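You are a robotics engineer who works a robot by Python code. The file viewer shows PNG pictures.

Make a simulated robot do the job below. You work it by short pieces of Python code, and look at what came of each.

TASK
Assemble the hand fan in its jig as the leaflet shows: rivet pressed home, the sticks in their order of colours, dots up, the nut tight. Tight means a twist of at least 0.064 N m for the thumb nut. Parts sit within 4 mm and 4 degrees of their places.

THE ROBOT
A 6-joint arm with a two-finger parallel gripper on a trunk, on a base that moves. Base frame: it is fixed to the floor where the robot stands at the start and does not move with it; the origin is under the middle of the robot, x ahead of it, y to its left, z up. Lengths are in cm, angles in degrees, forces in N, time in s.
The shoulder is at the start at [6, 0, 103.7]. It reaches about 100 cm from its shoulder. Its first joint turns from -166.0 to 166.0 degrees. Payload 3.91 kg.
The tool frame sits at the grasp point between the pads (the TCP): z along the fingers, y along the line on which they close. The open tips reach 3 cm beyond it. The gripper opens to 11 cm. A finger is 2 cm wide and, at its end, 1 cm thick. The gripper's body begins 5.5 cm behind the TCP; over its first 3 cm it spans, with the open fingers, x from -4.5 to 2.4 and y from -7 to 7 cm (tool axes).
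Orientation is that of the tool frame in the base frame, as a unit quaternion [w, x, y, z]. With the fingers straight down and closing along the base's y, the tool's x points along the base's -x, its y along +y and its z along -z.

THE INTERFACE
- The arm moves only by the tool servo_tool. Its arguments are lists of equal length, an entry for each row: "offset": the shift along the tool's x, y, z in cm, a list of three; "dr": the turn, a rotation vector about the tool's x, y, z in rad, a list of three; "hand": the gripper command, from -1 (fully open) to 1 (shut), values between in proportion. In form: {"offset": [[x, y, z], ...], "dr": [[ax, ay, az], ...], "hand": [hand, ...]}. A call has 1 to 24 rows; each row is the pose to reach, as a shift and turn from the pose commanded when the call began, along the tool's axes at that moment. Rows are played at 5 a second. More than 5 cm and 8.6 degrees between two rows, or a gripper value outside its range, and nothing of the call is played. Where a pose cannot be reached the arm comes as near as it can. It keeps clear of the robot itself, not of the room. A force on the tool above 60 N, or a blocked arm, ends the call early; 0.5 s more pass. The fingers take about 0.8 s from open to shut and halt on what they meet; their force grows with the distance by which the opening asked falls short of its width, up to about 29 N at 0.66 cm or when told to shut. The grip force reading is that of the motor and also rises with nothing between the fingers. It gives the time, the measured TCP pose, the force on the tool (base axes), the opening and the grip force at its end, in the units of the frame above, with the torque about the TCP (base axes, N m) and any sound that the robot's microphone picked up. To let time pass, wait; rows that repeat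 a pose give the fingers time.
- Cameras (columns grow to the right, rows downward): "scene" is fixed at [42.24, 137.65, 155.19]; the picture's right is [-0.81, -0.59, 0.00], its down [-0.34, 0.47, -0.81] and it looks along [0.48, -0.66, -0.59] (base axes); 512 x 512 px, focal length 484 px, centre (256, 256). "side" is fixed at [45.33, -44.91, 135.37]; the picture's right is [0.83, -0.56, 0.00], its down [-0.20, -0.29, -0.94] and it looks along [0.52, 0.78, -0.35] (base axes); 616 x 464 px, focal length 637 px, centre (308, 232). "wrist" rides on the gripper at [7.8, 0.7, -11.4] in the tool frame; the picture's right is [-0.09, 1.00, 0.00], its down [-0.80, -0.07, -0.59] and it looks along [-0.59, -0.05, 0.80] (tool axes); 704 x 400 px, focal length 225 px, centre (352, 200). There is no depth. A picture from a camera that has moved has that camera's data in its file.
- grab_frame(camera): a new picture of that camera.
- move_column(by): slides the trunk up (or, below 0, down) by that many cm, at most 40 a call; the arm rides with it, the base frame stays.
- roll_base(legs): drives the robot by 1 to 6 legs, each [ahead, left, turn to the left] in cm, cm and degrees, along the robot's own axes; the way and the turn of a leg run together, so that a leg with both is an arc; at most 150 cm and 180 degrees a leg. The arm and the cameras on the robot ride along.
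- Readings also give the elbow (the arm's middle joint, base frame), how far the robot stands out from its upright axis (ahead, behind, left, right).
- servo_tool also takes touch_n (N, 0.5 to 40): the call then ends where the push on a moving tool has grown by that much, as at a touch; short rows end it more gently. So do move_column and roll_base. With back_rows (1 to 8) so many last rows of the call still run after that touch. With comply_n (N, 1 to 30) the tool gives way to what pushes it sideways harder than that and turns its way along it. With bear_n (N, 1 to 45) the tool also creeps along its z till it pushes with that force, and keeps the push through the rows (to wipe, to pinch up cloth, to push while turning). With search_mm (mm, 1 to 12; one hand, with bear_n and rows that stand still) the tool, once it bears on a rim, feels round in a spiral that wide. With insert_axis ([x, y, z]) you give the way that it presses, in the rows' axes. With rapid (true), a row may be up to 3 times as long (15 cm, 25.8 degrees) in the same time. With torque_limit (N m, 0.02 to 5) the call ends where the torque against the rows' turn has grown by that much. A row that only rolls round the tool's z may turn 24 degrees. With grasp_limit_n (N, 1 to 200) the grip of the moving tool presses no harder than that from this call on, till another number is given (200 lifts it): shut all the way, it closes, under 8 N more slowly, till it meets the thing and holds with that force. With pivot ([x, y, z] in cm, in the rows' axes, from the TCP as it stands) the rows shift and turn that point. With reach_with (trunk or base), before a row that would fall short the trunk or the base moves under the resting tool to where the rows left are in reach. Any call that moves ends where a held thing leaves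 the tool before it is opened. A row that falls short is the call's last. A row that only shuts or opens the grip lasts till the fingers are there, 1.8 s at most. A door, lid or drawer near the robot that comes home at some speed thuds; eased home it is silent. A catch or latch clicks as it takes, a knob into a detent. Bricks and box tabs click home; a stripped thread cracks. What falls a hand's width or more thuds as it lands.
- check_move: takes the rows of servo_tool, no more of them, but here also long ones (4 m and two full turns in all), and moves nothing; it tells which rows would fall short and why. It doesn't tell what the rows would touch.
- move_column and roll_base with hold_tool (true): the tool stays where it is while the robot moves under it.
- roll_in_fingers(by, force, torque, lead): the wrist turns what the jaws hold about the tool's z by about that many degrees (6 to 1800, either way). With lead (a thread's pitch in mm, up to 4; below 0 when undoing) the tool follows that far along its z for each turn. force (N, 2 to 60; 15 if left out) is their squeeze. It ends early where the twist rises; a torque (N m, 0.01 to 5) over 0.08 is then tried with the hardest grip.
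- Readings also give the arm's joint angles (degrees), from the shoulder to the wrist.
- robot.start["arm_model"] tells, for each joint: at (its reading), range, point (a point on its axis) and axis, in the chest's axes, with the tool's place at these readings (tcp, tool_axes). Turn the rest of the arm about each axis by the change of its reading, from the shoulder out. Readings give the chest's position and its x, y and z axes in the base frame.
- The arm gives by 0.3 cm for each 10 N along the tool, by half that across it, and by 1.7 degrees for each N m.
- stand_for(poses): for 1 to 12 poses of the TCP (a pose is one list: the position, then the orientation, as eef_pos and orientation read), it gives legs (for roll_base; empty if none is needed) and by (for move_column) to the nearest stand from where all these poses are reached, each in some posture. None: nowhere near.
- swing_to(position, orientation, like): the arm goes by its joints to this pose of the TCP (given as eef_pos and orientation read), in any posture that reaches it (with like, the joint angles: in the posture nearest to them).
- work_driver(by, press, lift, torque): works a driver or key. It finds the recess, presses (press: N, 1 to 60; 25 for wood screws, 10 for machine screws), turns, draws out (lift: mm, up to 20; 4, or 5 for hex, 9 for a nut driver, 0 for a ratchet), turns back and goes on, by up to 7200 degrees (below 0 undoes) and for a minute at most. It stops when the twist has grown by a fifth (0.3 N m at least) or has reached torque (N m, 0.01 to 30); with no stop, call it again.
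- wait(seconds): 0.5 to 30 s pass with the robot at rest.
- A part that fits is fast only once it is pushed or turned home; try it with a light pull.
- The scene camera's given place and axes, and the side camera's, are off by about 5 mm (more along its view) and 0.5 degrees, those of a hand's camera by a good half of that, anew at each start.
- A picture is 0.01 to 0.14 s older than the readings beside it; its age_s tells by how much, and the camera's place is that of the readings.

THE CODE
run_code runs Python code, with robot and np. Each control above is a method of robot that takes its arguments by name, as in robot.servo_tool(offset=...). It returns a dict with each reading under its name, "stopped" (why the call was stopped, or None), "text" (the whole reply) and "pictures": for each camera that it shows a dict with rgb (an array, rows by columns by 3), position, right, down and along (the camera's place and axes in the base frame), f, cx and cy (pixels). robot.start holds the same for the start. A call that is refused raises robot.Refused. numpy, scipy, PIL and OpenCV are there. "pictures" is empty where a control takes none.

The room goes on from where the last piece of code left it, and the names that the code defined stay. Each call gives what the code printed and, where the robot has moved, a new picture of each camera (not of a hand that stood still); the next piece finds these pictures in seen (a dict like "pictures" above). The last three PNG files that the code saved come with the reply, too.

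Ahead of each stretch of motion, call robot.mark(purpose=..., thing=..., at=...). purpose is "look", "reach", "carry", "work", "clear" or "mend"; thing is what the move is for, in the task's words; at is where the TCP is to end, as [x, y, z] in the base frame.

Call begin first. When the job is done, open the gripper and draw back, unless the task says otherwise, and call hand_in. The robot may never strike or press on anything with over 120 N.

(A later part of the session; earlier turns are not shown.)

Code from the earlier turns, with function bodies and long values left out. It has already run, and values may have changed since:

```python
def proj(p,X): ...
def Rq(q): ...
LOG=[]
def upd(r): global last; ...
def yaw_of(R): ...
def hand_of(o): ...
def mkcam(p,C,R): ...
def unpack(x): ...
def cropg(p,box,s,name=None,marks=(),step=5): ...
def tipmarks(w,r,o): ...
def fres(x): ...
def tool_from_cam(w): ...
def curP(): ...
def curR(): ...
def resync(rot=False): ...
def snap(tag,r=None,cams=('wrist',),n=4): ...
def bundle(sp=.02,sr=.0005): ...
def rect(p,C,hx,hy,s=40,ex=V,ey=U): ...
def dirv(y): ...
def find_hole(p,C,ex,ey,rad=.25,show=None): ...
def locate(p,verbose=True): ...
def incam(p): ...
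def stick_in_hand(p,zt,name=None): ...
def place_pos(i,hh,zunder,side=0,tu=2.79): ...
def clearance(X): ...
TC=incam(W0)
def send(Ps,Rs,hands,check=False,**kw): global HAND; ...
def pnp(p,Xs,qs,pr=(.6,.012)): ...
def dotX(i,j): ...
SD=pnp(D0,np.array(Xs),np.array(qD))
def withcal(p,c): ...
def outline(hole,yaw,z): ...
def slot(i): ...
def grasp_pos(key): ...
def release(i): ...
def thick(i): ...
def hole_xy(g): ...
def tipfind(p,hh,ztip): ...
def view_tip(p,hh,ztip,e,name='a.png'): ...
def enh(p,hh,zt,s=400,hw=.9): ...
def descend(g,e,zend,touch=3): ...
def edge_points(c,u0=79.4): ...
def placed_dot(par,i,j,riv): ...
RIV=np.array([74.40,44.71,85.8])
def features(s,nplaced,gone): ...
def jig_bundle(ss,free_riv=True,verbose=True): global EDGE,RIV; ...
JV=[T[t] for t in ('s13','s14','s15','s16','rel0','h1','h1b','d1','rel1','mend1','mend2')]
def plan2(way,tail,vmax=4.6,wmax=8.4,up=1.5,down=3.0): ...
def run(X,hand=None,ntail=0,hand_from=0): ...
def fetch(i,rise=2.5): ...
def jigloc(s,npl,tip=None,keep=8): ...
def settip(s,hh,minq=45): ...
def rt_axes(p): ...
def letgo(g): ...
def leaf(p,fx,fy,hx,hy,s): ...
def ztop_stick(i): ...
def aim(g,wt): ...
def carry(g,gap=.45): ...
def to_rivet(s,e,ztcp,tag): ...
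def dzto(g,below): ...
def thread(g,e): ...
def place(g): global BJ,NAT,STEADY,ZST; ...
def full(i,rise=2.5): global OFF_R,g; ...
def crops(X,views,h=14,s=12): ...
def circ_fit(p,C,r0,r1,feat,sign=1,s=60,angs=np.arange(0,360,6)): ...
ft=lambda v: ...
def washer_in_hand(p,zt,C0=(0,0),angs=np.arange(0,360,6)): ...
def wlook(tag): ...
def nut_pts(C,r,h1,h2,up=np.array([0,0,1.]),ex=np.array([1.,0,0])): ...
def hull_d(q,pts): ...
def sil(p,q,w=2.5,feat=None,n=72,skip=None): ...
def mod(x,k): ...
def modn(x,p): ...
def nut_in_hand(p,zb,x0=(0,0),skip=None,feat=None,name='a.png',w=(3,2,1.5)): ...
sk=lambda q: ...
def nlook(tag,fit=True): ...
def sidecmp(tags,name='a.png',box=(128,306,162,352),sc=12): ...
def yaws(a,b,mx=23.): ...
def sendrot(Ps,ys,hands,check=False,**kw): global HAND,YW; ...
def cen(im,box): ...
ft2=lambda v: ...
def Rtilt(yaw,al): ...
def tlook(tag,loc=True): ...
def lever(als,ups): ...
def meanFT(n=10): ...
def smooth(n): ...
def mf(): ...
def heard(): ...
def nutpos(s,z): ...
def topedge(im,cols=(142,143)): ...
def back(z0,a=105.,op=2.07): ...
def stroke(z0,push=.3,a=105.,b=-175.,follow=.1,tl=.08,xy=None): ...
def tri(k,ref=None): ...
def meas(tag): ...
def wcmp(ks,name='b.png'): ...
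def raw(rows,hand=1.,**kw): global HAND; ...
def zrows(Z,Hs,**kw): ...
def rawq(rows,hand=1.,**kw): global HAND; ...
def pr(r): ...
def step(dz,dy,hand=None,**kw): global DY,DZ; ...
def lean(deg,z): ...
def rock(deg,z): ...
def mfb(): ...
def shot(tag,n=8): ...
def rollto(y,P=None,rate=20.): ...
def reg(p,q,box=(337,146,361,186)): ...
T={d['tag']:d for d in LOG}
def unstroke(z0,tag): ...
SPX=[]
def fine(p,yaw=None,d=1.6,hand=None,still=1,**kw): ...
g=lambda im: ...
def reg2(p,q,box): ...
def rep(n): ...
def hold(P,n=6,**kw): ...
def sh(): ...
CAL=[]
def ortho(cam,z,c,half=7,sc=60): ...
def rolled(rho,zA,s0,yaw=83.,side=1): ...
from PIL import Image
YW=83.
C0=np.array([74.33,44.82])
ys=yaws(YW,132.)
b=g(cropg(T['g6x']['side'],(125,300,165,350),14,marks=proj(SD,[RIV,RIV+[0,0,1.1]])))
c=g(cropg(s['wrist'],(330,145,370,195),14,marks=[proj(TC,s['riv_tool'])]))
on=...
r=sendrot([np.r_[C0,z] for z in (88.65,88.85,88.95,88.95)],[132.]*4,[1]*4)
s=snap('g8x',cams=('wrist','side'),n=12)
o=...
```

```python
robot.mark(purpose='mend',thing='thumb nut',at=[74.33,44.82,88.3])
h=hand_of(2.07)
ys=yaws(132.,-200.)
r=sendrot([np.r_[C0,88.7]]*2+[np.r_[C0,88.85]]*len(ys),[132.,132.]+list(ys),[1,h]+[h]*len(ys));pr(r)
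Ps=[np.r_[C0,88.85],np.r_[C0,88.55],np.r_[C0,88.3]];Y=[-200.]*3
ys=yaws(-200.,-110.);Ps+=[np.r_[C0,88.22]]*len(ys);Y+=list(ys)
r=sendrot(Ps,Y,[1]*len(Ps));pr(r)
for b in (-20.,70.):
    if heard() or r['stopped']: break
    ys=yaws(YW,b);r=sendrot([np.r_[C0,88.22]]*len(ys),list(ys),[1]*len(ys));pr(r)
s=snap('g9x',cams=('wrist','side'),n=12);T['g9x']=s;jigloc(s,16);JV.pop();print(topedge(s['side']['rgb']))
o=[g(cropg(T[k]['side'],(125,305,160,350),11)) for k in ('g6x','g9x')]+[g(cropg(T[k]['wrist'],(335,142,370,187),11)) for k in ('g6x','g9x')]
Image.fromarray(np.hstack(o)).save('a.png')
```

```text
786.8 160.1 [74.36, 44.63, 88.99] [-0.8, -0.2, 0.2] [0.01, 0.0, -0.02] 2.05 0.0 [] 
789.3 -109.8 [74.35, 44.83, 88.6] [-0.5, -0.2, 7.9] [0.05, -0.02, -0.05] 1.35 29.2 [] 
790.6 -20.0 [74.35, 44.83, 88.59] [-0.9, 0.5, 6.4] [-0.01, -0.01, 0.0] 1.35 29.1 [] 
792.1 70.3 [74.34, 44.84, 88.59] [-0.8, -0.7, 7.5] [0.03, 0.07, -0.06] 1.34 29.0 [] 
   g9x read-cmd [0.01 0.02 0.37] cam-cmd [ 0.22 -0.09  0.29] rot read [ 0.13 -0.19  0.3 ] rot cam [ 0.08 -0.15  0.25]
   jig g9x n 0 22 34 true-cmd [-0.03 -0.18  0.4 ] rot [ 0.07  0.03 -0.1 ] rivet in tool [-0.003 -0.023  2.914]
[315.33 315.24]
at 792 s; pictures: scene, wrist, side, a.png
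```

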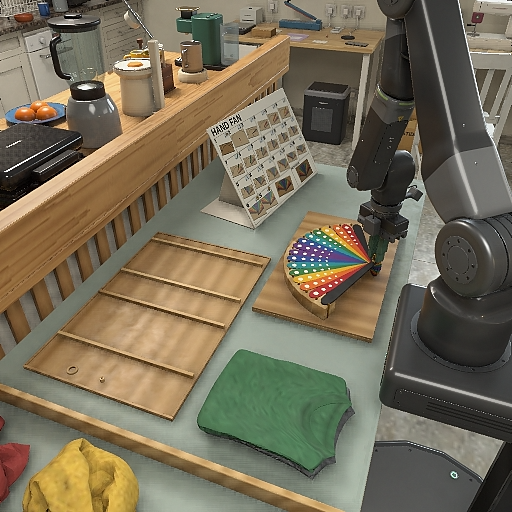

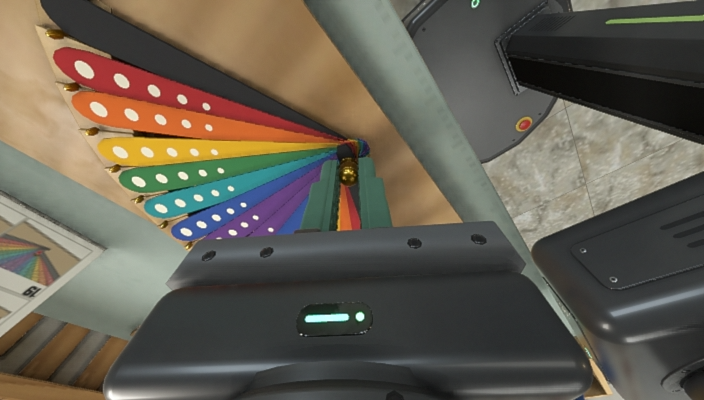

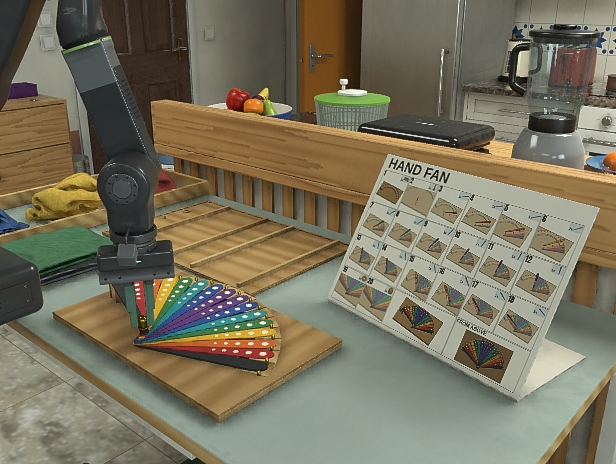

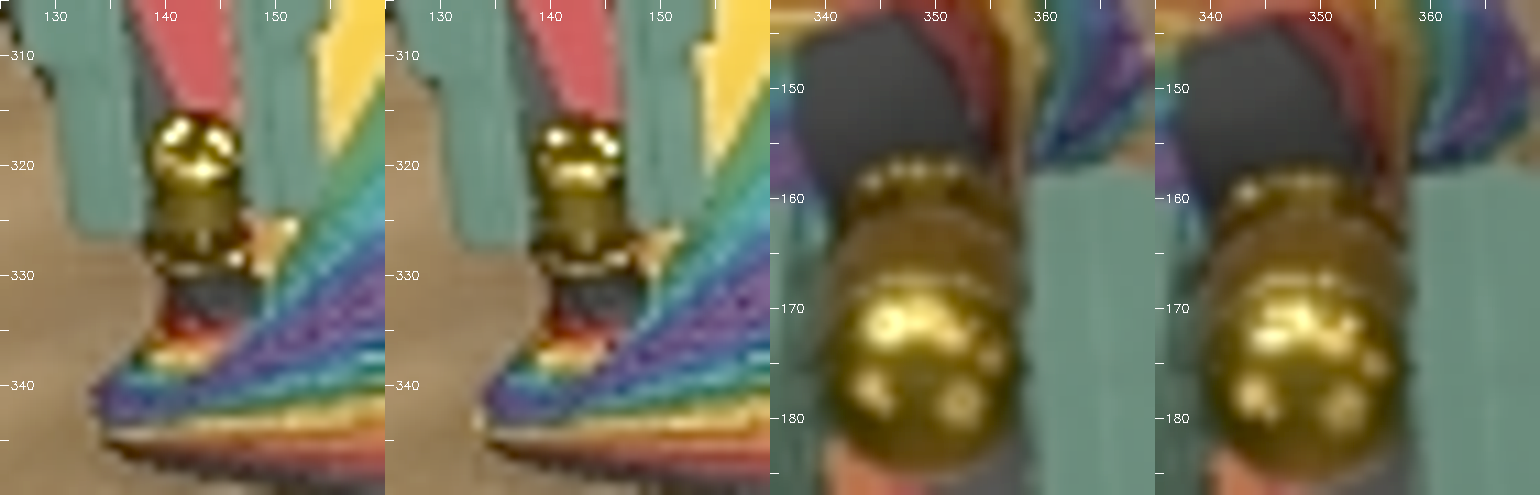

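```python
robot.mark(purpose='mend',thing='thumb nut',at=[74.33,44.82,87.85])
ys=np.linspace(70,133,6)[1:]
r=sendrot([np.r_[C0,88.0],np.r_[C0,87.85]]+[np.r_[C0,87.8]]*len(ys),[70.,70.]+list(ys),[1]*(2+len(ys)));pr(r)
s=snap('g10x',cams=('wrist','side'),n=12);T['g10x']=s;jigloc(s,16);JV.pop();print(topedge(s['side']['rgb']))
o=[g(cropg(T[k]['side'],(125,305,160,350),11)) for k in ('g7x','g10x')]+[g(cropg(T[k]['wrist'],(335,142,370,192),9.9)) for k in ('g7x','g10x')]
Image.fromarray(np.hstack(o)).save('a.png')
```

```text
794.0 133.3 [74.32, 44.72, 88.51] [-1.0, -0.2, 12.8] [0.04, -0.01, -0.01] 1.35 29.8 [] 
   g10x read-cmd [-0.01 -0.1   0.71] cam-cmd [ 0.09 -0.03  0.51] rot read [-0.09 -0.21  0.33] rot cam [-0.18 -0.31  0.17]
   jig g10x n 0 14 38 true-cmd [ 0.05 -0.14  0.47] rot [-0.61 -0.34  0.06] rivet in tool [-0.038  0.057  2.559]
[316.58 316.81]
at 794 s; pictures: scene, wrist, side, a.png
```

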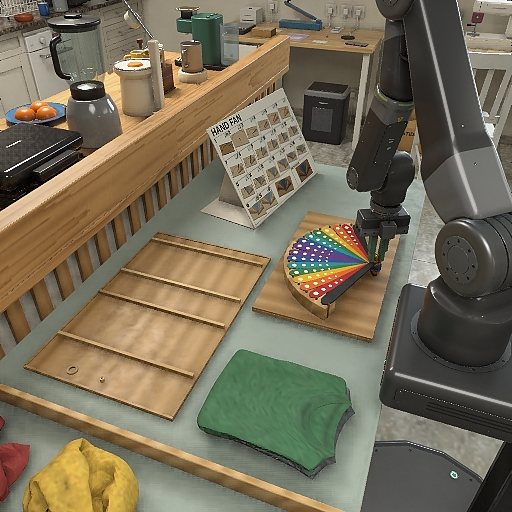

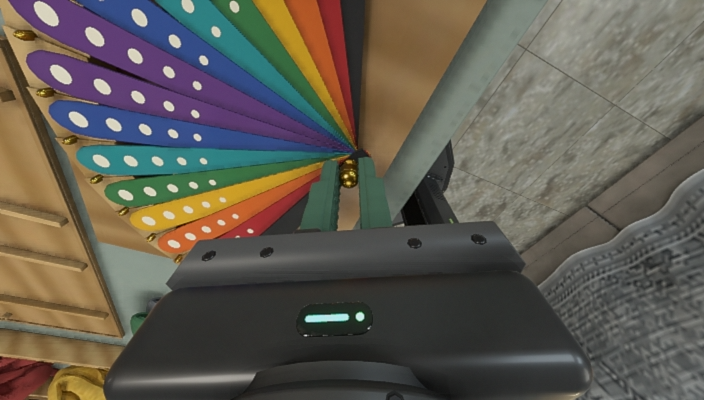

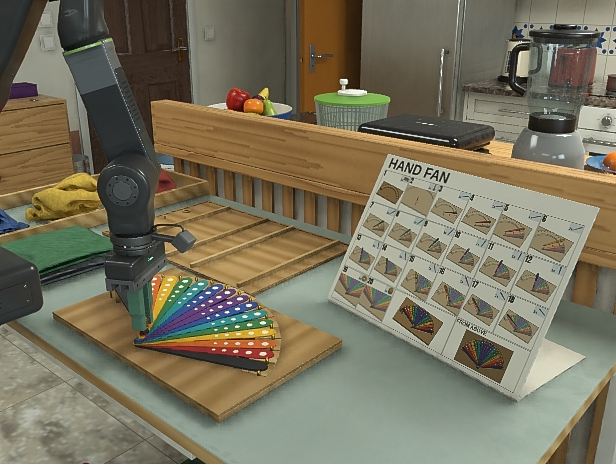

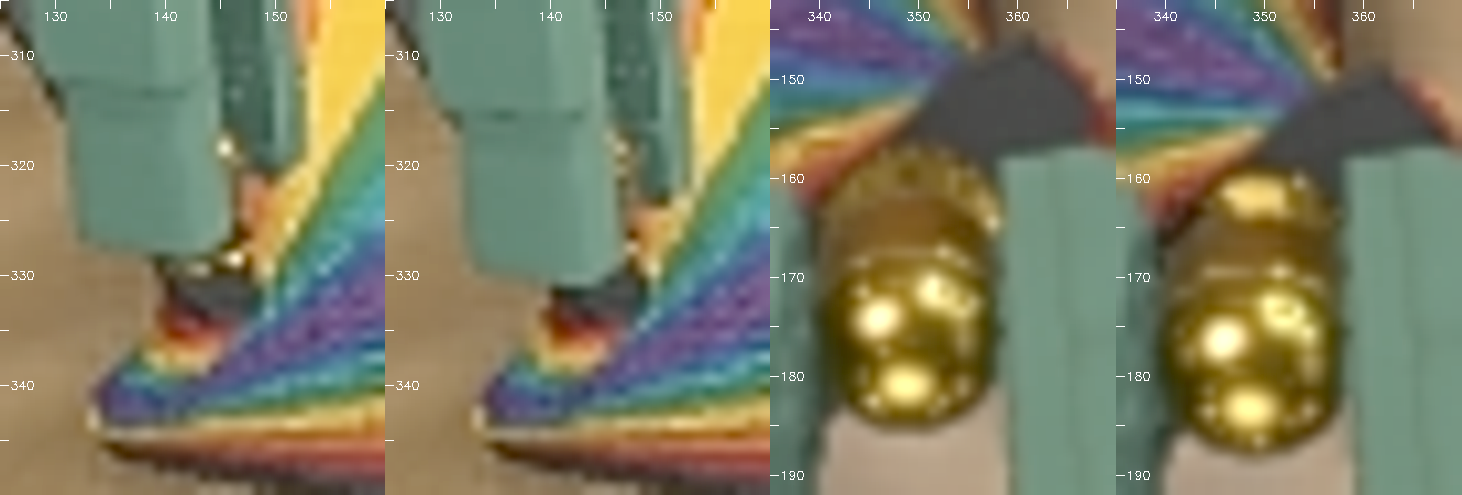

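```python
for d in LOG:
    if d['tag'] in ('t1','t2','u1','u3','un3','q10','q11','q12','q13','x0','y0','y1'): print(d['tag'],d['r']['force'],d['r']['ft_torque'])
tz=[]
for i in range(6):
    r=robot.wait(seconds=.5);upd(r);tz.append(r['ft_torque'][2]);print(r['force'],r['ft_torque'],r['eef_pos'])
print(np.mean(tz))
```

```text
t1 [0.3, 0.1, 2.0] [-0.03, 0.01, -0.01]
t2 [-0.7, -0.7, 8.8] [-0.02, -0.03, 0.03]
u1 [0.5, -0.1, 4.9] [-0.04, 0.04, -0.01]
u3 [1.0, 0.5, 10.5] [0.01, -0.01, 0.04]
x0 [0.0, -0.5, 12.3] [0.01, -0.02, 0.05]
y0 [0.7, 0.3, -1.1] [0.05, 0.01, -0.02]
y1 [-0.9, -7.5, 28.0] [0.43, -0.07, -0.05]
un3 [0.5, 0.5, 0.1] [-0.04, -0.03, 0.0]
q10 [-0.2, -0.6, 0.7] [-0.02, 0.0, 0.01]
q11 [0.5, 0.4, -1.0] [0.02, -0.02, 0.0]
q12 [0.7, 0.0, 0.2] [0.01, -0.01, 0.01]
q13 [0.0, -0.5, -0.6] [-0.01, -0.01, 0.02]
[0.8, -0.4, 12.6] [-0.05, -0.01, -0.05] [74.32, 44.73, 88.5]
[-0.5, -0.7, 11.9] [-0.02, 0.03, 0.03] [74.32, 44.73, 88.5]
[-0.3, 0.0, 12.5] [-0.01, -0.02, 0.0] [74.32, 44.73, 88.49]
[0.1, -0.3, 11.4] [-0.01, -0.02, 0.03] [74.32, 44.73, 88.49]
[-1.0, -0.2, 11.6] [0.0, 0.0, 0.0] [74.32, 44.73, 88.49]
[-0.3, 0.1, 11.4] [0.01, -0.01, -0.01] [74.32, 44.73, 88.49]
-8.673617379884035e-19
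at 797 s; pictures: scene, wrist, side
```

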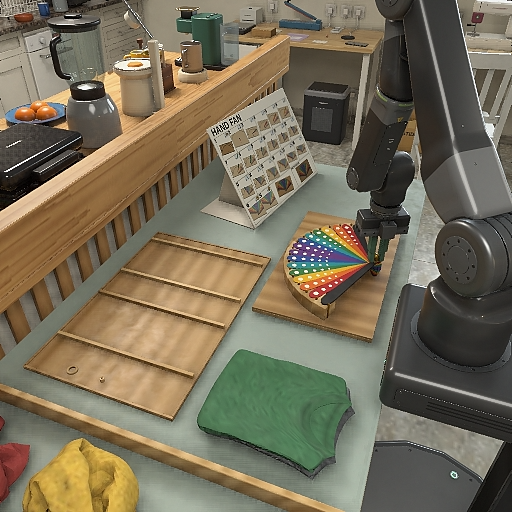

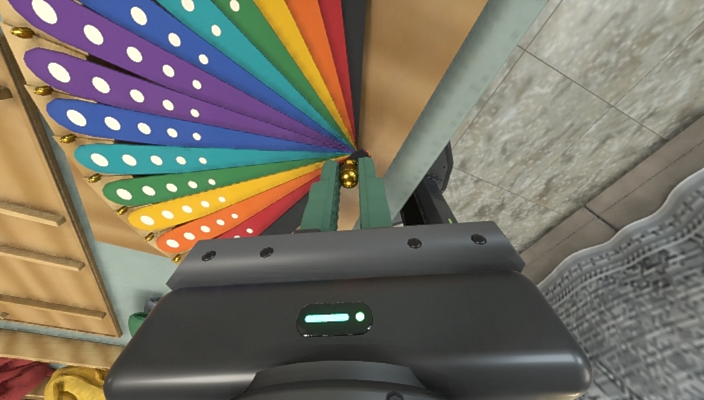

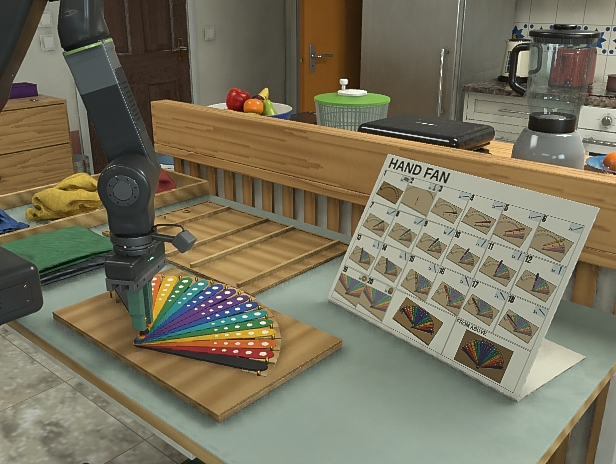

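```python
robot.mark(purpose='mend',thing='thumb nut',at=[74.33,44.82,88.86])
h=hand_of(2.07)
ys=yaws(133.,-60.);n=len(ys)
Z=np.minimum(88.7+(90.25-88.7)*np.arange(1,n+1)/5,90.25)
Hs=[h]*(n-3)+[hand_of(1.15)]*3
r=sendrot([np.r_[C0,88.3]]+[np.r_[C0,88.5]]+[np.r_[C0,z] for z in Z],[133.,133.]+list(ys),[1,h]+Hs);pr(r)
zrows([90.0,89.75,89.55,89.52],[hand_of(1.15)]*4)
s=snap('g11x',cams=('wrist','side'),n=8);T['g11x']=s
o=[g(cropg(s['side'],(125,300,160,350),14)),g(cropg(s['wrist'],(335,142,370,192),14))]
Image.fromarray(np.hstack(o)).save('a.png')
```

```text
Traceback (most recent call last):
  File "code234", line 6, in <module>
    r=sendrot([np.r_[C0,88.3]]+[np.r_[C0,88.5]]+[np.r_[C0,z] for z in Z],[133.,133.]+list(ys),[1,h]+Hs);pr(r)
  File "code110", line 13, in sendrot
    r=robot.servo_tool(offset=off,dr=dr,hand=hands,**kw);upd(r);HAND=hands[-1]
Refused: row 3 steps farther than a row can; nothing moved
at 797 s; pictures: scene, wrist, side
```

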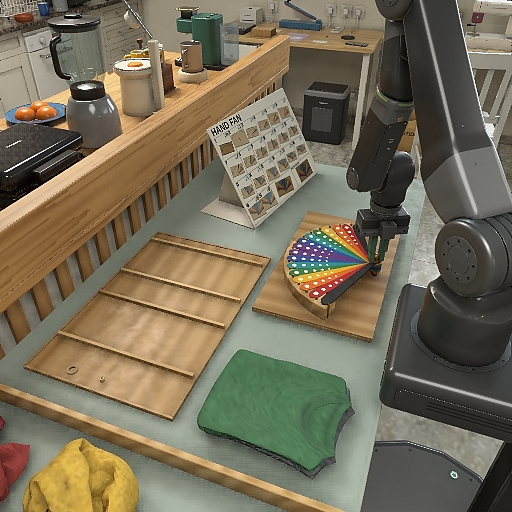

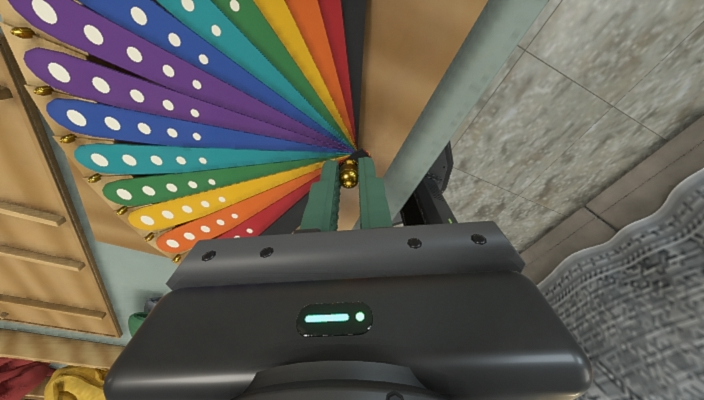

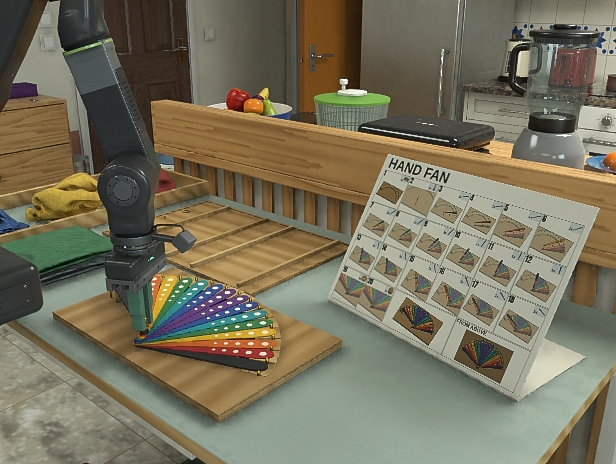

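```python
ys=yaws(109.,-60.);n=len(ys)
Hs=[h]*(n-3)+[hand_of(1.15)]*3
r=sendrot([np.r_[C0,z] for z in (88.3,88.5,89.1,89.8,90.25)]+[np.r_[C0,90.25]]*n,[133.,133.,125.,117.,109.]+list(ys),[1,h,h,h,h]+Hs);pr(r)
zrows([90.0,89.75,89.55,89.52],[hand_of(1.15)]*4)
s=snap('g11x',cams=('wrist','side'),n=8);T['g11x']=s
o=[g(cropg(s['side'],(125,300,160,350),14)),g(cropg(s['wrist'],(335,142,370,192),14))]
Image.fromarray(np.hstack(o)).save('a.png')
```

```text
800.3 -59.8 [74.26, 44.8, 90.53] [0.9, 0.6, 0.7] [-0.01, -0.05, 0.01] 1.14 0.0 [] 
t 801.2 P [74.18, 44.73, 90.0] uv [83.23 24.01] yaw -59.59 tilt [0.21 0.14] F [-0.3, 0.1, 7.8] T [0.02, 0.02, 0.0] open 1.18 gf 1.1 trunk [-53.7, 0.3] stop None
    ["joints allow a turn about the tool's z of: [140.0, -200.0]"]
    []
   g11x read-cmd [-0.15 -0.09  0.48] cam-cmd [-0.19  0.05  0.26] rot read [ 0.14 -0.21  0.41] rot cam [ 0.33 -0.18  0.18]
at 801 s; pictures: scene, wrist, side, a.png
```

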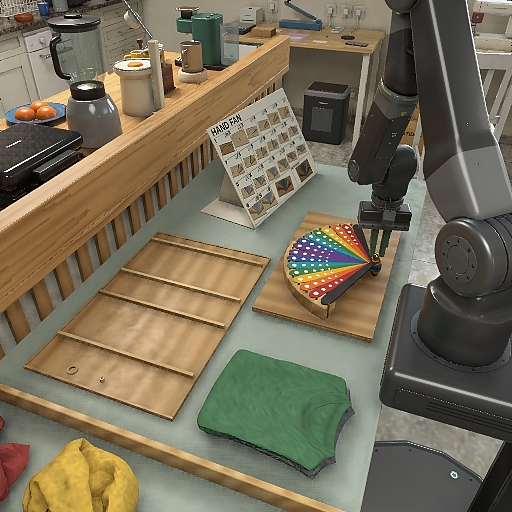

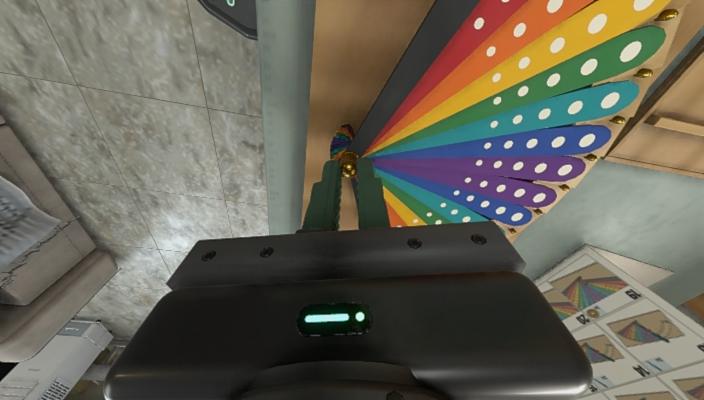

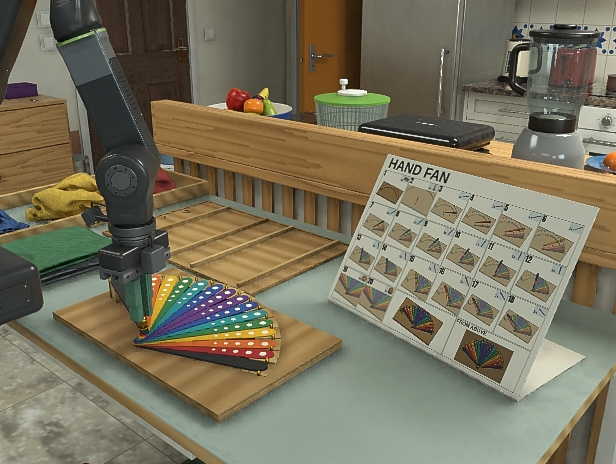

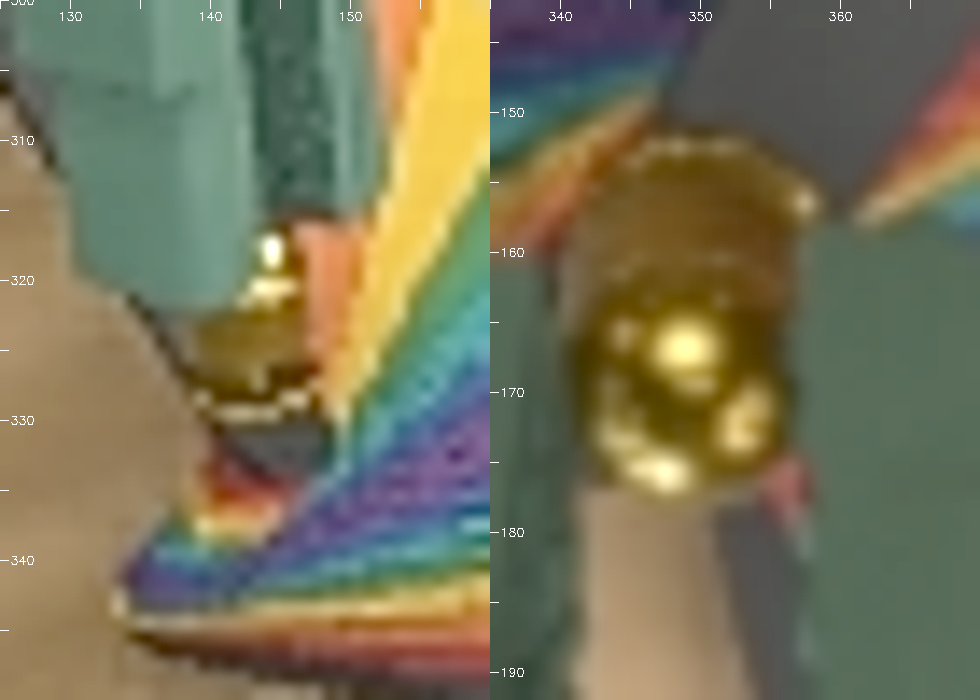

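```python
robot.mark(purpose='mend',thing='thumb nut',at=[74.33,44.82,88.8])
r=zrows([89.35,89.22,89.22],[hand_of(1.15)]*3)
if r['opening']>1.26:
    r=zrows([89.22,89.05,88.85,88.75,88.75],[1]*5,grasp_limit_n=200)
    if r['opening']>1.2 and r['force'][2]>15:
        for b in (0.,60.):
            ys=np.linspace(YW,b,7)[1:];r=sendrot([np.r_[C0,88.75]]*len(ys),list(ys),[1]*len(ys),torque_limit=.11);pr(r)
            if heard() or r['stopped']: break
```

```text
t 801.9 P [74.17, 44.71, 89.9] uv [83.21 23.99] yaw -59.75 tilt [0.37 0.18] F [-0.3, 0.2, 13.9] T [0.01, 0.01, -0.01] open 1.18 gf 1.5 trunk [-53.7, 0.3] stop None
    ["joints allow a turn about the tool's z of: [140.0, -200.0]"]
    []
at 802 s; pictures: scene, wrist, side
```

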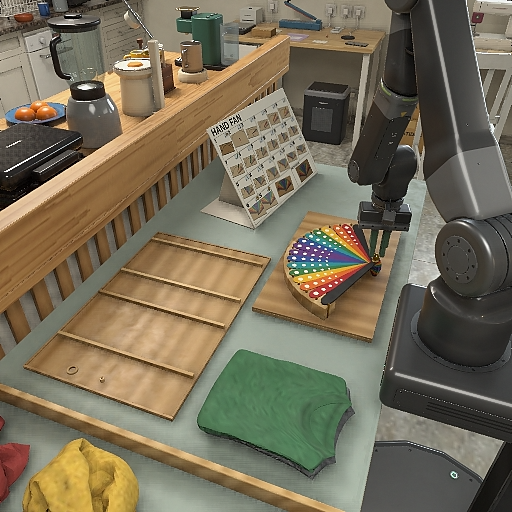

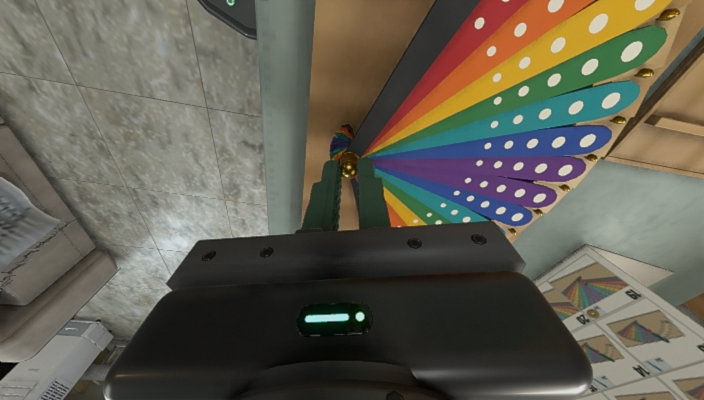

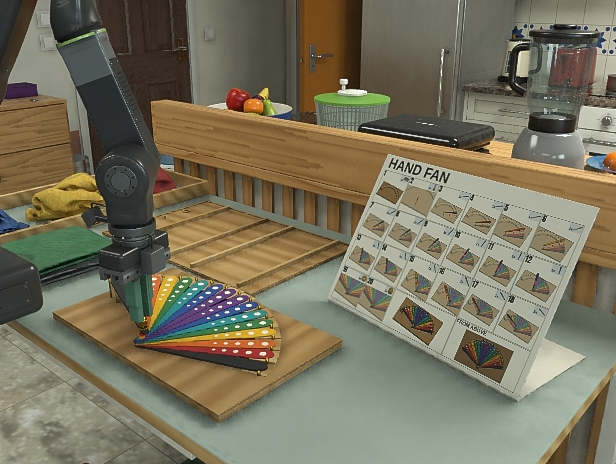

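```python
robot.mark(purpose='mend',thing='thumb nut',at=[74.33,44.82,88.85])
hq=hand_of(.8)
r=zrows([89.0,88.85,88.85],[hand_of(1.15),hand_of(1.15),hq])
if r['opening']>.95 and r['force'][2]>15:
    for b in (0.,60.):
        ys=np.linspace(YW,b,7)[1:];r=sendrot([np.r_[C0,88.85]]*len(ys),list(ys),[hq]*len(ys),torque_limit=.11);pr(r)
        if heard() or r['stopped']: break
s=snap('g12x',cams=('wrist','side'),n=8);T['g12x']=s
o=[g(cropg(s['side'],(125,300,160,350),14)),g(cropg(s['wrist'],(335,142,370,192),14))]
Image.fromarray(np.hstack(o)).save('a.png')
```

```text
t 803.0 P [74.17, 44.62, 89.56] uv [83.19 23.9 ] yaw -59.75 tilt [0.16 0.04] F [-0.7, 0.3, 17.2] T [0.04, 0.01, 0.01] open 1.34 gf 26.5 trunk [-53.7, 0.3] stop None
    ["joints allow a turn about the tool's z of: [140.0, -200.0]"]
    []
805.0 0.1 [74.3, 44.74, 89.7] [0.2, 0.6, 17.1] [0.04, 0.04, 0.0] 1.36 27.4 [] 
806.9 60.3 [74.28, 44.73, 89.7] [0.1, 0.8, 15.3] [0.02, 0.03, -0.03] 1.35 27.1 [] 
   g12x read-cmd [-0.05 -0.09  0.85] cam-cmd [-0.06 -0.1   0.64] rot read [ 0.23 -0.4   0.26] rot cam [ 0.05 -0.29  0.07]
at 807 s; pictures: scene, wrist, side, a.png
```

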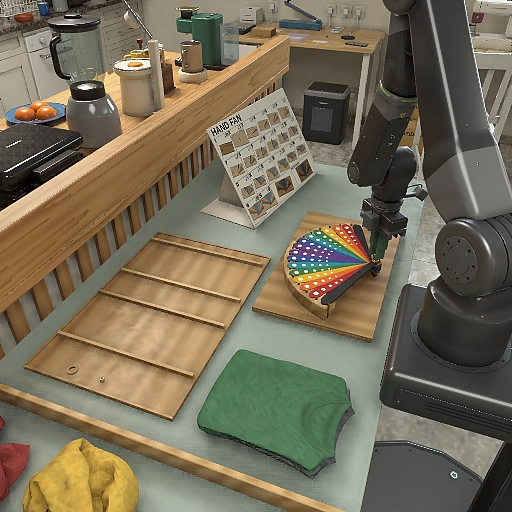

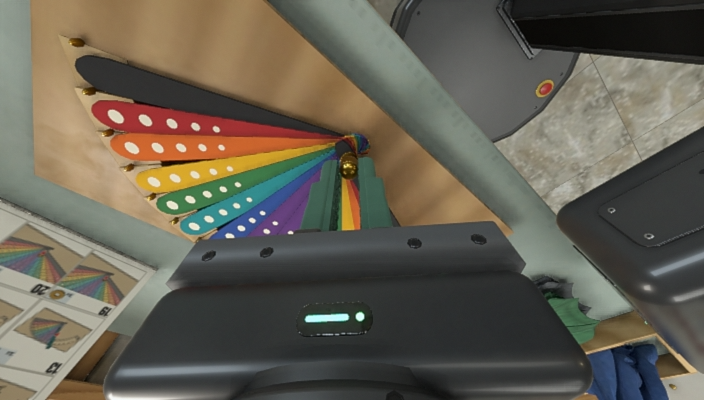

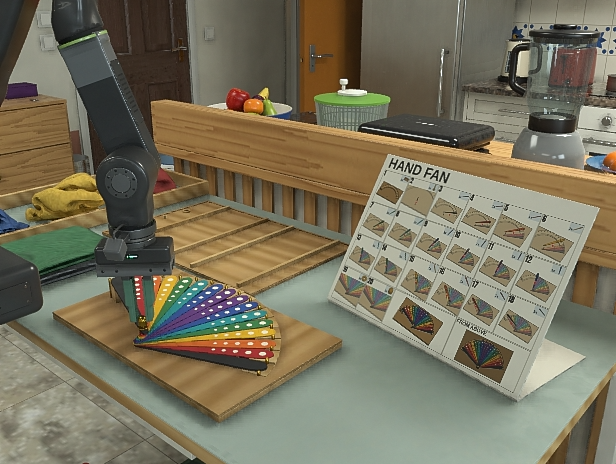

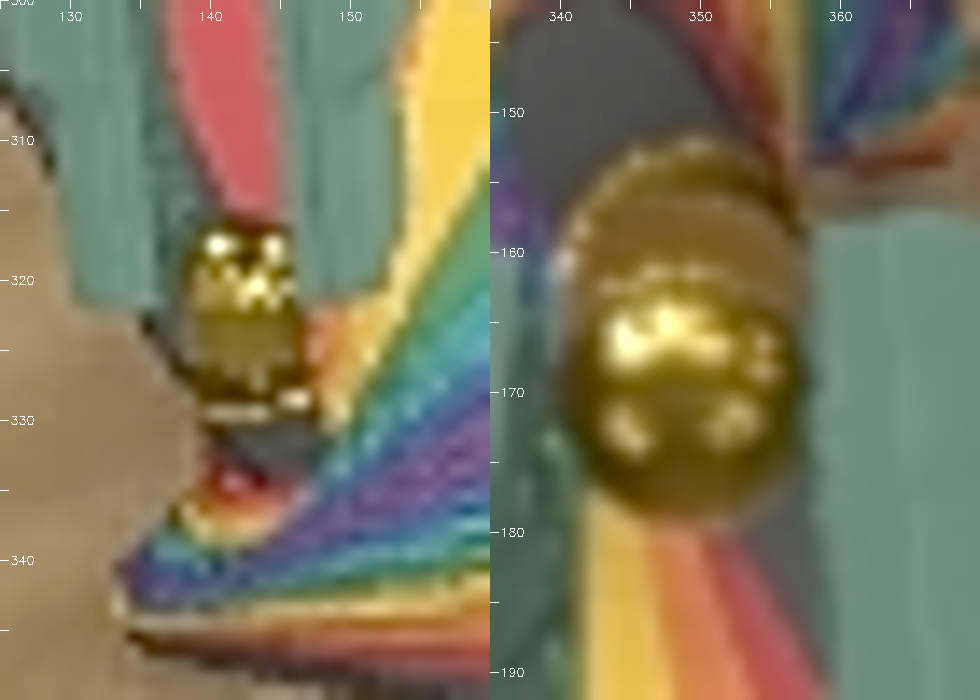

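```python
robot.mark(purpose='look',thing='thumb nut',at=[74.33,44.82,88.85])
h=hand_of(2.07)
ys=[68.,76.,84.,92.,100.,105.]
r=sendrot([np.r_[C0,z] for z in (89.3,89.55,89.55)]+[np.r_[C0,z] for z in (89.4,89.2,89.0,88.9,88.85,88.85)],[60.]*3+ys,[hq,hq,h]+[h]*6);pr(r)
s=meas('g13x');JV.pop()
for k in ['t0','u0','un2','v1','w2']:
    d,te,res,n=tri(k);zc=T[k]['riv_tool'][2]+.3-1.0;kx=7.8/(zc+11.4)
    print(k,d.round(3),round(te,2),np.linalg.solve(np.array([[-1,-kx],[-.46/.166,-.89/.166]]),np.array([d[0]-.04,te-315.2])).round(3))
sidecmp(['t0','u0','un2','g13x'])
```

```text
809.4 105.5 [74.32, 44.82, 89.06] [0.5, 0.0, -0.2] [0.0, 0.0, 0.01] 2.05 0.0 [] 
   g13x read-cmd [-0.01  0.    0.21] cam-cmd [-0.02 -0.09  0.04] rot read [-0.09  0.07  0.53] rot cam [-0.12  0.08  0.45]
   jig g13x n 0 12 41 true-cmd [-0.01 -0.2   0.13] rot [-0.07  0.14  0.56] rivet in tool [-0.023 -0.02   3.272]
   NUT g13x [ 0.008 -0.006] 315.09 dv,dz [0.028 0.007]
t0 [-0.001 -0.026] 315.13 [ 0.048 -0.012]
u0 [ 0.046 -0.001] 315.31 [ 0.008 -0.025]
un2 [ 0.077 -0.042] 315.28 [-0.04   0.005]
v1 [0.234 0.023] 316.5 [-0.075 -0.204]
w2 [0.188 0.057] 316.7 [ 0.021 -0.29 ]
at 809 s; pictures: scene, wrist, side, a.png
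```

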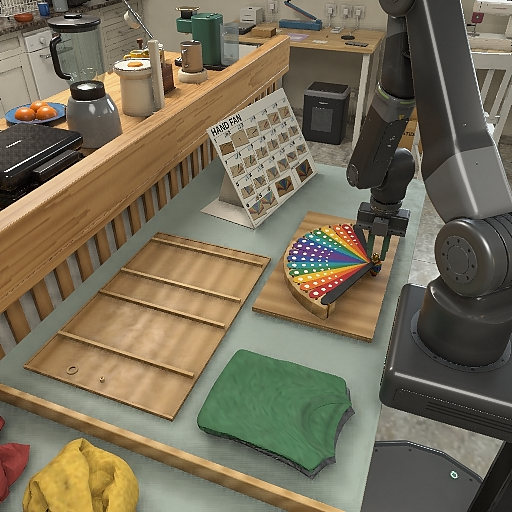

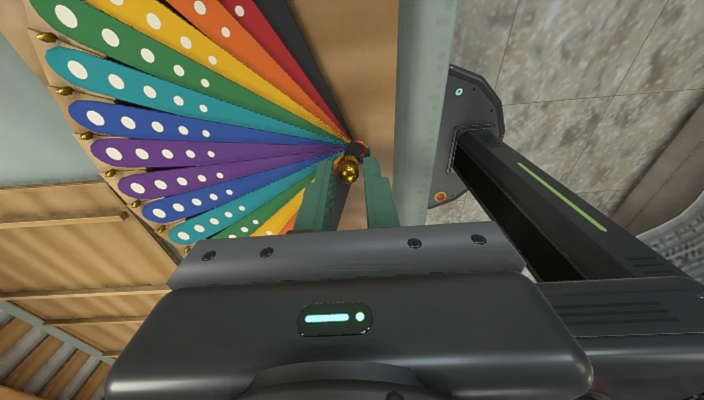

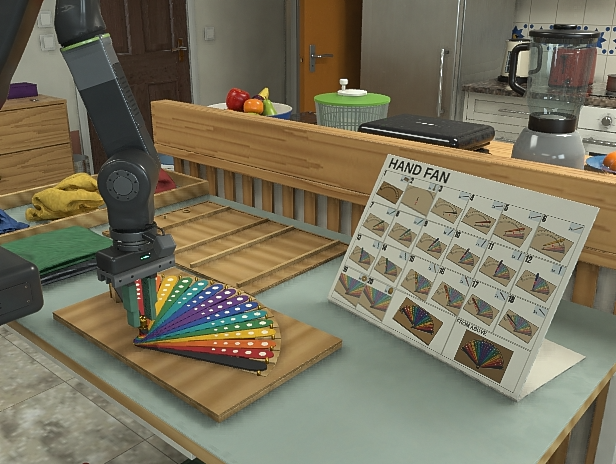

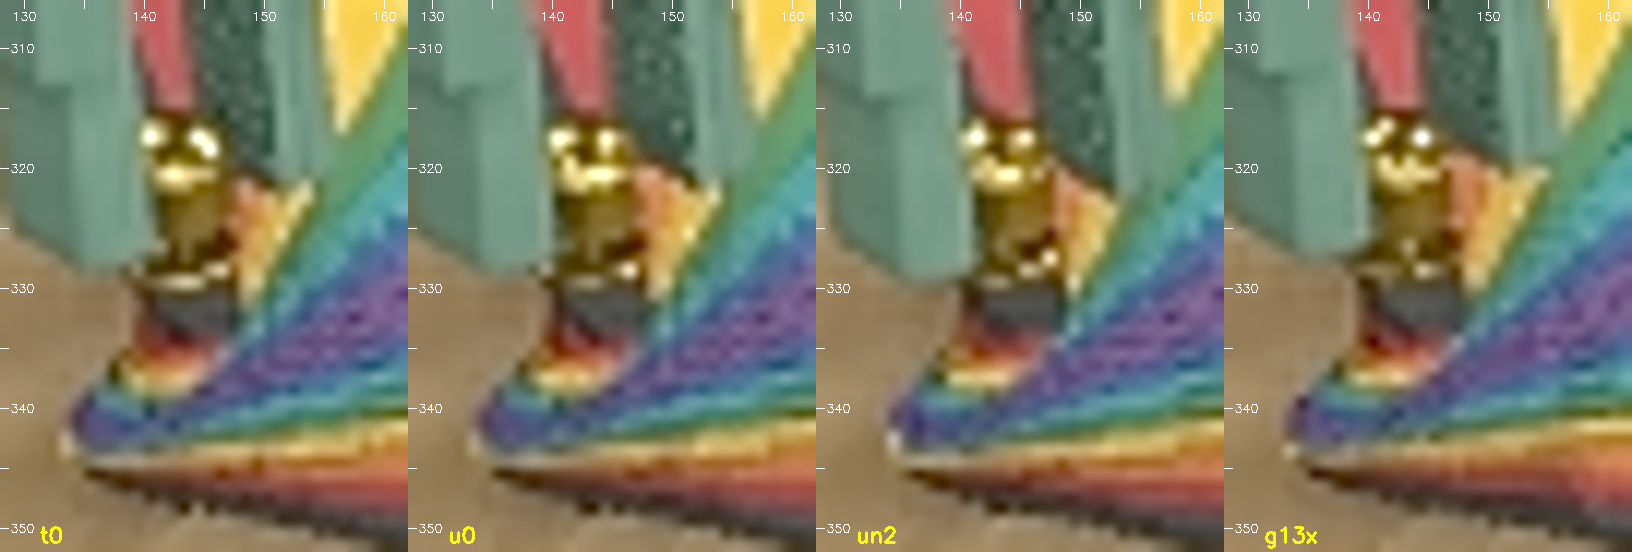

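```python
import linecache
ks=sorted([k for k in linecache.cache if k.startswith('code') and k[4:].isdigit()],key=lambda k:int(k[4:]))
print(ks[-45:])
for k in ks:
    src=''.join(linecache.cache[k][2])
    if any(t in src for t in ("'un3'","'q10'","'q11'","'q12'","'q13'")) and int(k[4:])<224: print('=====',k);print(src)
```

```text
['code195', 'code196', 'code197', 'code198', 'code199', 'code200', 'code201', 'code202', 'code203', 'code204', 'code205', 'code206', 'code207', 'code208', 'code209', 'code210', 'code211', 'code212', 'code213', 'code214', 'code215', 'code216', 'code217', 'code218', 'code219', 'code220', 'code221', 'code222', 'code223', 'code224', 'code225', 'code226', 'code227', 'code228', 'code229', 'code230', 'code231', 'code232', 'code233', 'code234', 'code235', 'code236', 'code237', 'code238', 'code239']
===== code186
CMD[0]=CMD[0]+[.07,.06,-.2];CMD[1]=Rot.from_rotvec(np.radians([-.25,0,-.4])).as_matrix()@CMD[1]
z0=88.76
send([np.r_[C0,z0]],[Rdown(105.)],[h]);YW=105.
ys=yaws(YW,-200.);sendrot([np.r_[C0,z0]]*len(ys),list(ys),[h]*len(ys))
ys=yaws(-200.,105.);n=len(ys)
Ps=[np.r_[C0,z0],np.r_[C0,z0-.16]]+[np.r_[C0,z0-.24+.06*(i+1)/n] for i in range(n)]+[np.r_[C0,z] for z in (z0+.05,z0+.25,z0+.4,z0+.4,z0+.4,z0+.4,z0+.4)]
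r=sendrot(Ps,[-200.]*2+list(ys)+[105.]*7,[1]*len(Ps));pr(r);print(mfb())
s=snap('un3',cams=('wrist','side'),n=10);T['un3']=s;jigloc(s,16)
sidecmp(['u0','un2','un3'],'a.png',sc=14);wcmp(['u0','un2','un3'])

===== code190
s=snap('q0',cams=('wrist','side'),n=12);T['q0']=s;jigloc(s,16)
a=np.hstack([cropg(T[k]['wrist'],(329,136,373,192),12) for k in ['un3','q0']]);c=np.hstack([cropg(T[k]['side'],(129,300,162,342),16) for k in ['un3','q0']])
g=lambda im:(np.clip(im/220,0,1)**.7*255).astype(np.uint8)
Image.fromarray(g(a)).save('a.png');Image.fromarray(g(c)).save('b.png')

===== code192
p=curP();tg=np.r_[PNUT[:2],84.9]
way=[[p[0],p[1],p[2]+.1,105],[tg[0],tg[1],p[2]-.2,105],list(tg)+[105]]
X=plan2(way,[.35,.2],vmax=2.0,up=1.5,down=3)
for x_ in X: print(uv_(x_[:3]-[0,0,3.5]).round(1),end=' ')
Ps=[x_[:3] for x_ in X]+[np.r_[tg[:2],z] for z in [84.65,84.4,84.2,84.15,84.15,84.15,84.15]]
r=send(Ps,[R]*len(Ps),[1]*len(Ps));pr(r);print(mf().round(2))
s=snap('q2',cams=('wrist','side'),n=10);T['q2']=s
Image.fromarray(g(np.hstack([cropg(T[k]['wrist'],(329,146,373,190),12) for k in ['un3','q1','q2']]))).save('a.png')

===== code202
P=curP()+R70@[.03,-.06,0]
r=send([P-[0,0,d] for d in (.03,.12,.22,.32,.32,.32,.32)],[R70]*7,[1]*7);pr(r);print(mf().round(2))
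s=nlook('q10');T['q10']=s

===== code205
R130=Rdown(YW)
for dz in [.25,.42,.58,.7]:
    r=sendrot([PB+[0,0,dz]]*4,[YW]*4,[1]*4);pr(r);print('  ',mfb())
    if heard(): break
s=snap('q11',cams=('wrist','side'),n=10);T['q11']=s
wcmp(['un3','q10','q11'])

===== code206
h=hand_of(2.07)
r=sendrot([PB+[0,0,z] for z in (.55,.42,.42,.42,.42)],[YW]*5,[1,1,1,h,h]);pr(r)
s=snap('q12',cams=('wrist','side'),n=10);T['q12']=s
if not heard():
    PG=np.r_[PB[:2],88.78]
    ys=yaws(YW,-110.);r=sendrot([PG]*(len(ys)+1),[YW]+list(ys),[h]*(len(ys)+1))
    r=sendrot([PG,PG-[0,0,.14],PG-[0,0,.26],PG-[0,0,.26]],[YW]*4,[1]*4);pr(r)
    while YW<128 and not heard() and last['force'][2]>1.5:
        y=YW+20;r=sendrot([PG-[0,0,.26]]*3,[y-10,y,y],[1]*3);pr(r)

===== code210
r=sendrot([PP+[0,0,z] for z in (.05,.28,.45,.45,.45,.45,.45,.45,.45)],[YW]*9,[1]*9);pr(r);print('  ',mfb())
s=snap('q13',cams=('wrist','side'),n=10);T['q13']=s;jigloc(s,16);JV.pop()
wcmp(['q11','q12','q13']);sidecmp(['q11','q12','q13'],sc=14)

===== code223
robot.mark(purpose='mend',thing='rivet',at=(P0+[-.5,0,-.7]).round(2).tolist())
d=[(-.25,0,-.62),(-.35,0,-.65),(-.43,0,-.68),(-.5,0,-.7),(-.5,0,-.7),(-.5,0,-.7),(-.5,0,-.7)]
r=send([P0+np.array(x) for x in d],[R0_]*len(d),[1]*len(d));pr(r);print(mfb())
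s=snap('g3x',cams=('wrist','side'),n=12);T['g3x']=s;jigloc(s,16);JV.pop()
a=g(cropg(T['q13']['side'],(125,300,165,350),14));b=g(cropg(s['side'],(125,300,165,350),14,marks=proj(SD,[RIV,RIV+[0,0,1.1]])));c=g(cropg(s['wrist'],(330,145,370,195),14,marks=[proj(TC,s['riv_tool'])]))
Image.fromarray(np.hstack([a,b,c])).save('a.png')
at 809 s; pictures: none, as the robot has not moved
```

```python
robot.mark(purpose='mend',thing='rivet',at=[74.33,44.82,88.5])
PP=np.r_[C0,88.5]
ys=yaws(105.,-20.,mx=20.)
r=sendrot([np.r_[C0,88.85],np.r_[C0,88.68],PP]+[PP]*len(ys),[105.]*3+list(ys),[1]*(3+len(ys)),grasp_limit_n=200);pr(r)
ys=yaws(-20.,85.,mx=20.);r=sendrot([PP]*len(ys),list(ys),[1]*len(ys));pr(r)
while YW<128 and not heard():
    y=YW+7.5;r=sendrot([PP]*2,[y,y],[1]*2);pr(r)
r=robot.wait(seconds=1.5);upd(r);print(r['text'])
```

```text
812.4 -19.3 [74.32, 44.74, 88.91] [-0.6, 0.4, 10.3] [0.02, 0.04, -0.01] 1.34 29.6 [] 
814.1 85.1 [74.32, 44.73, 88.91] [-0.5, 0.5, 7.0] [-0.02, 0.02, -0.02] 1.34 29.0 [] 
814.6 92.6 [74.3, 44.7, 88.91] [-0.1, -1.0, 7.6] [-0.03, 0.05, 0.01] 1.34 28.8 [] 
815.2 100.3 [74.32, 44.69, 88.91] [0.3, -0.2, 7.4] [0.01, 0.0, -0.02] 1.34 29.1 [] 
815.7 107.4 [74.33, 44.69, 88.91] [-0.4, 0.1, 7.3] [-0.02, 0.0, -0.02] 1.34 28.6 [] 
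816.2 115.2 [74.3, 44.75, 88.92] [-2.0, 1.4, 7.4] [0.04, 0.05, 0.0] 1.35 29.2 ['heard: snap'] 
time_s: 817.7
eef_pos: [74.31, 44.75, 88.92]
orientation: [-0.003, 0.844, -0.536, 0.001]
force: [-0.7, 0.2, 7.3]
mean force: [-0.5, 1.29, 7.81]
ft_torque: [0.02, 0.01, -0.03]
opening: 1.34
grip_force: 28.3
joint angles: [47.6, 46.5, 0.0, 115.7, 1.0, 17.7, -148.4]
elbow: [72.28, 53.59, 145.4]
trunk travel left (down, up): [-53.7, 0.3]
robot x, y, heading: [43.26, 66.65, 15.5]
stands out: [34.7, 28.0, 28.0, 39.6]
chest position: [43.08, 66.69, 112.1]
chest axes: [[0.9642, 0.2653, -0.0002], [-0.2653, 0.9642, 0.0008], [0.0004, -0.0007, 1.0]]
at 818 s; pictures: scene, wrist, side
```

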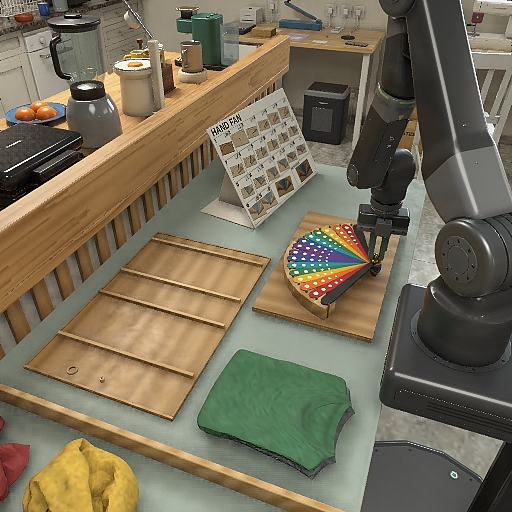

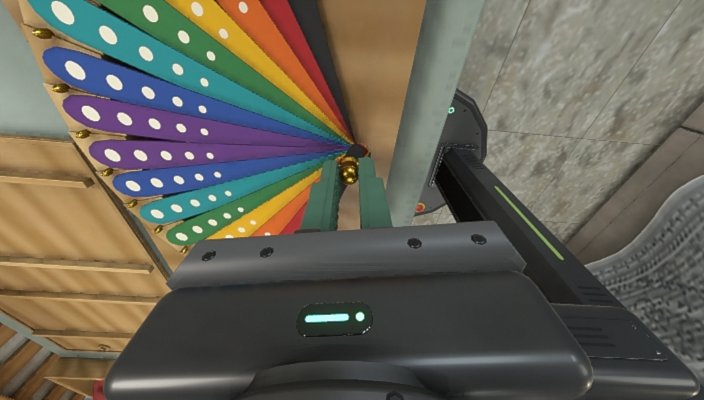

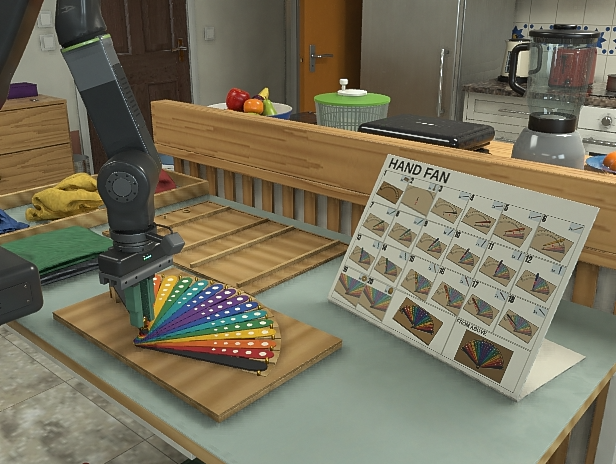

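```python
for y,f,p in CAL: print(round(y),f)
print([ (round(x,3),f.round(2).tolist()) for x,f,q in SPX])
for d in LOG:
    t=d['r']['text']
    if 'mean force' in t and d['tag'][0] in 'ntuqg':
        m=[l for l in t.split('\n') if l.startswith('mean force')][0]
        if abs(eval(m.split(':')[1])[2])<1: print(d['tag'],round(yaw_of(Rq(d['r']['orientation']))),m)
s=snap('k0',cams=('wrist','side'),n=16);T['k0']=s;jigloc(s,16);JV.pop()
```

```text
-77 [-0.09  0.13  7.37]
-54 [-0.02 -0.38  7.39]
-31 [ 0.02 -0.21  7.44]
-8 [ 0.25 -0.04  6.92]
15 [-0.22  0.04  4.69]
38 [0.41 0.   7.4 ]
61 [0.43 0.24 7.05]
84 [ 0.02 -0.14  4.41]
107 [0.28 0.33 7.39]
130 [-0.13 -0.1   4.72]
[(-1.08, [-0.08, 0.19, 0.36]), (-1.055, [-0.32, -0.2, -0.06]), (-1.03, [0.31, 0.11, 0.29]), (-1.005, [-0.17, -0.02, -0.15]), (-0.98, [-0.21, 0.11, 0.54]), (-0.955, [0.05, 0.04, 0.18]), (-0.93, [0.1, 0.05, -0.04])]
g1 -75 mean force: [0.04, 0.15, 0.11]
g2 -75 mean force: [-0.32, -0.15, 0.01]
g3 -75 mean force: [-0.05, 0.32, -0.4]
g4 -75 mean force: [0.06, -0.45, 0.09]
g5 -75 mean force: [0.37, -0.4, 0.17]
g6 -75 mean force: [-0.22, 0.02, -0.1]
g7 -75 mean force: [0.27, -0.02, -0.17]
g8 -75 mean force: [0.01, 0.03, 0.02]
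g9 -75 mean force: [0.09, 0.38, -0.12]
g10 -75 mean force: [-0.44, -0.11, -0.01]
g11 -75 mean force: [-0.2, 0.19, -0.08]
g12 -75 mean force: [-0.12, -0.02, 0.01]
g13 -75 mean force: [0.19, -0.24, 0.05]
g14 -75 mean force: [0.12, 0.18, 0.03]
g15 -75 mean force: [0.05, -0.09, 0.07]
n2 105 mean force: [-0.09, -0.11, 0.28]
nr2 95 mean force: [0.17, 0.2, -0.86]
nk12 105 mean force: [-0.14, -0.18, 0.02]
un3 105 mean force: [0.16, 0.01, -0.37]
q0 105 mean force: [-0.17, 0.1, -0.42]
q3 105 mean force: [0.09, 0.46, -0.17]
q5 15 mean force: [0.72, 0.46, 0.21]
q10 70 mean force: [-0.1, -0.01, 0.68]
q11 130 mean force: [-0.27, 0.15, -0.76]
q12 130 mean force: [0.22, 0.09, -0.04]
q13 130 mean force: [0.18, -0.06, -0.11]
g5 83 mean force: [0.1, -0.07, -0.13]
g6 83 mean force: [1.32, -0.15, 0.69]
g7 83 mean force: [3.29, -0.54, 0.66]
g8 83 mean force: [0.41, -0.13, -0.47]
   k0 read-cmd [-0.02 -0.07  0.42] cam-cmd [ 0.12 -0.08  0.45] rot read [ 0.23 -0.28  0.16] rot cam [ 0.08 -0.3  -0.05]
   jig k0 n 0 13 39 true-cmd [ 0.02 -0.17  0.34] rot [-0.12 -0.25  0.14] rivet in tool [-0.015  0.033  3.129]
at 818 s; pictures: none, as the robot has not moved
```

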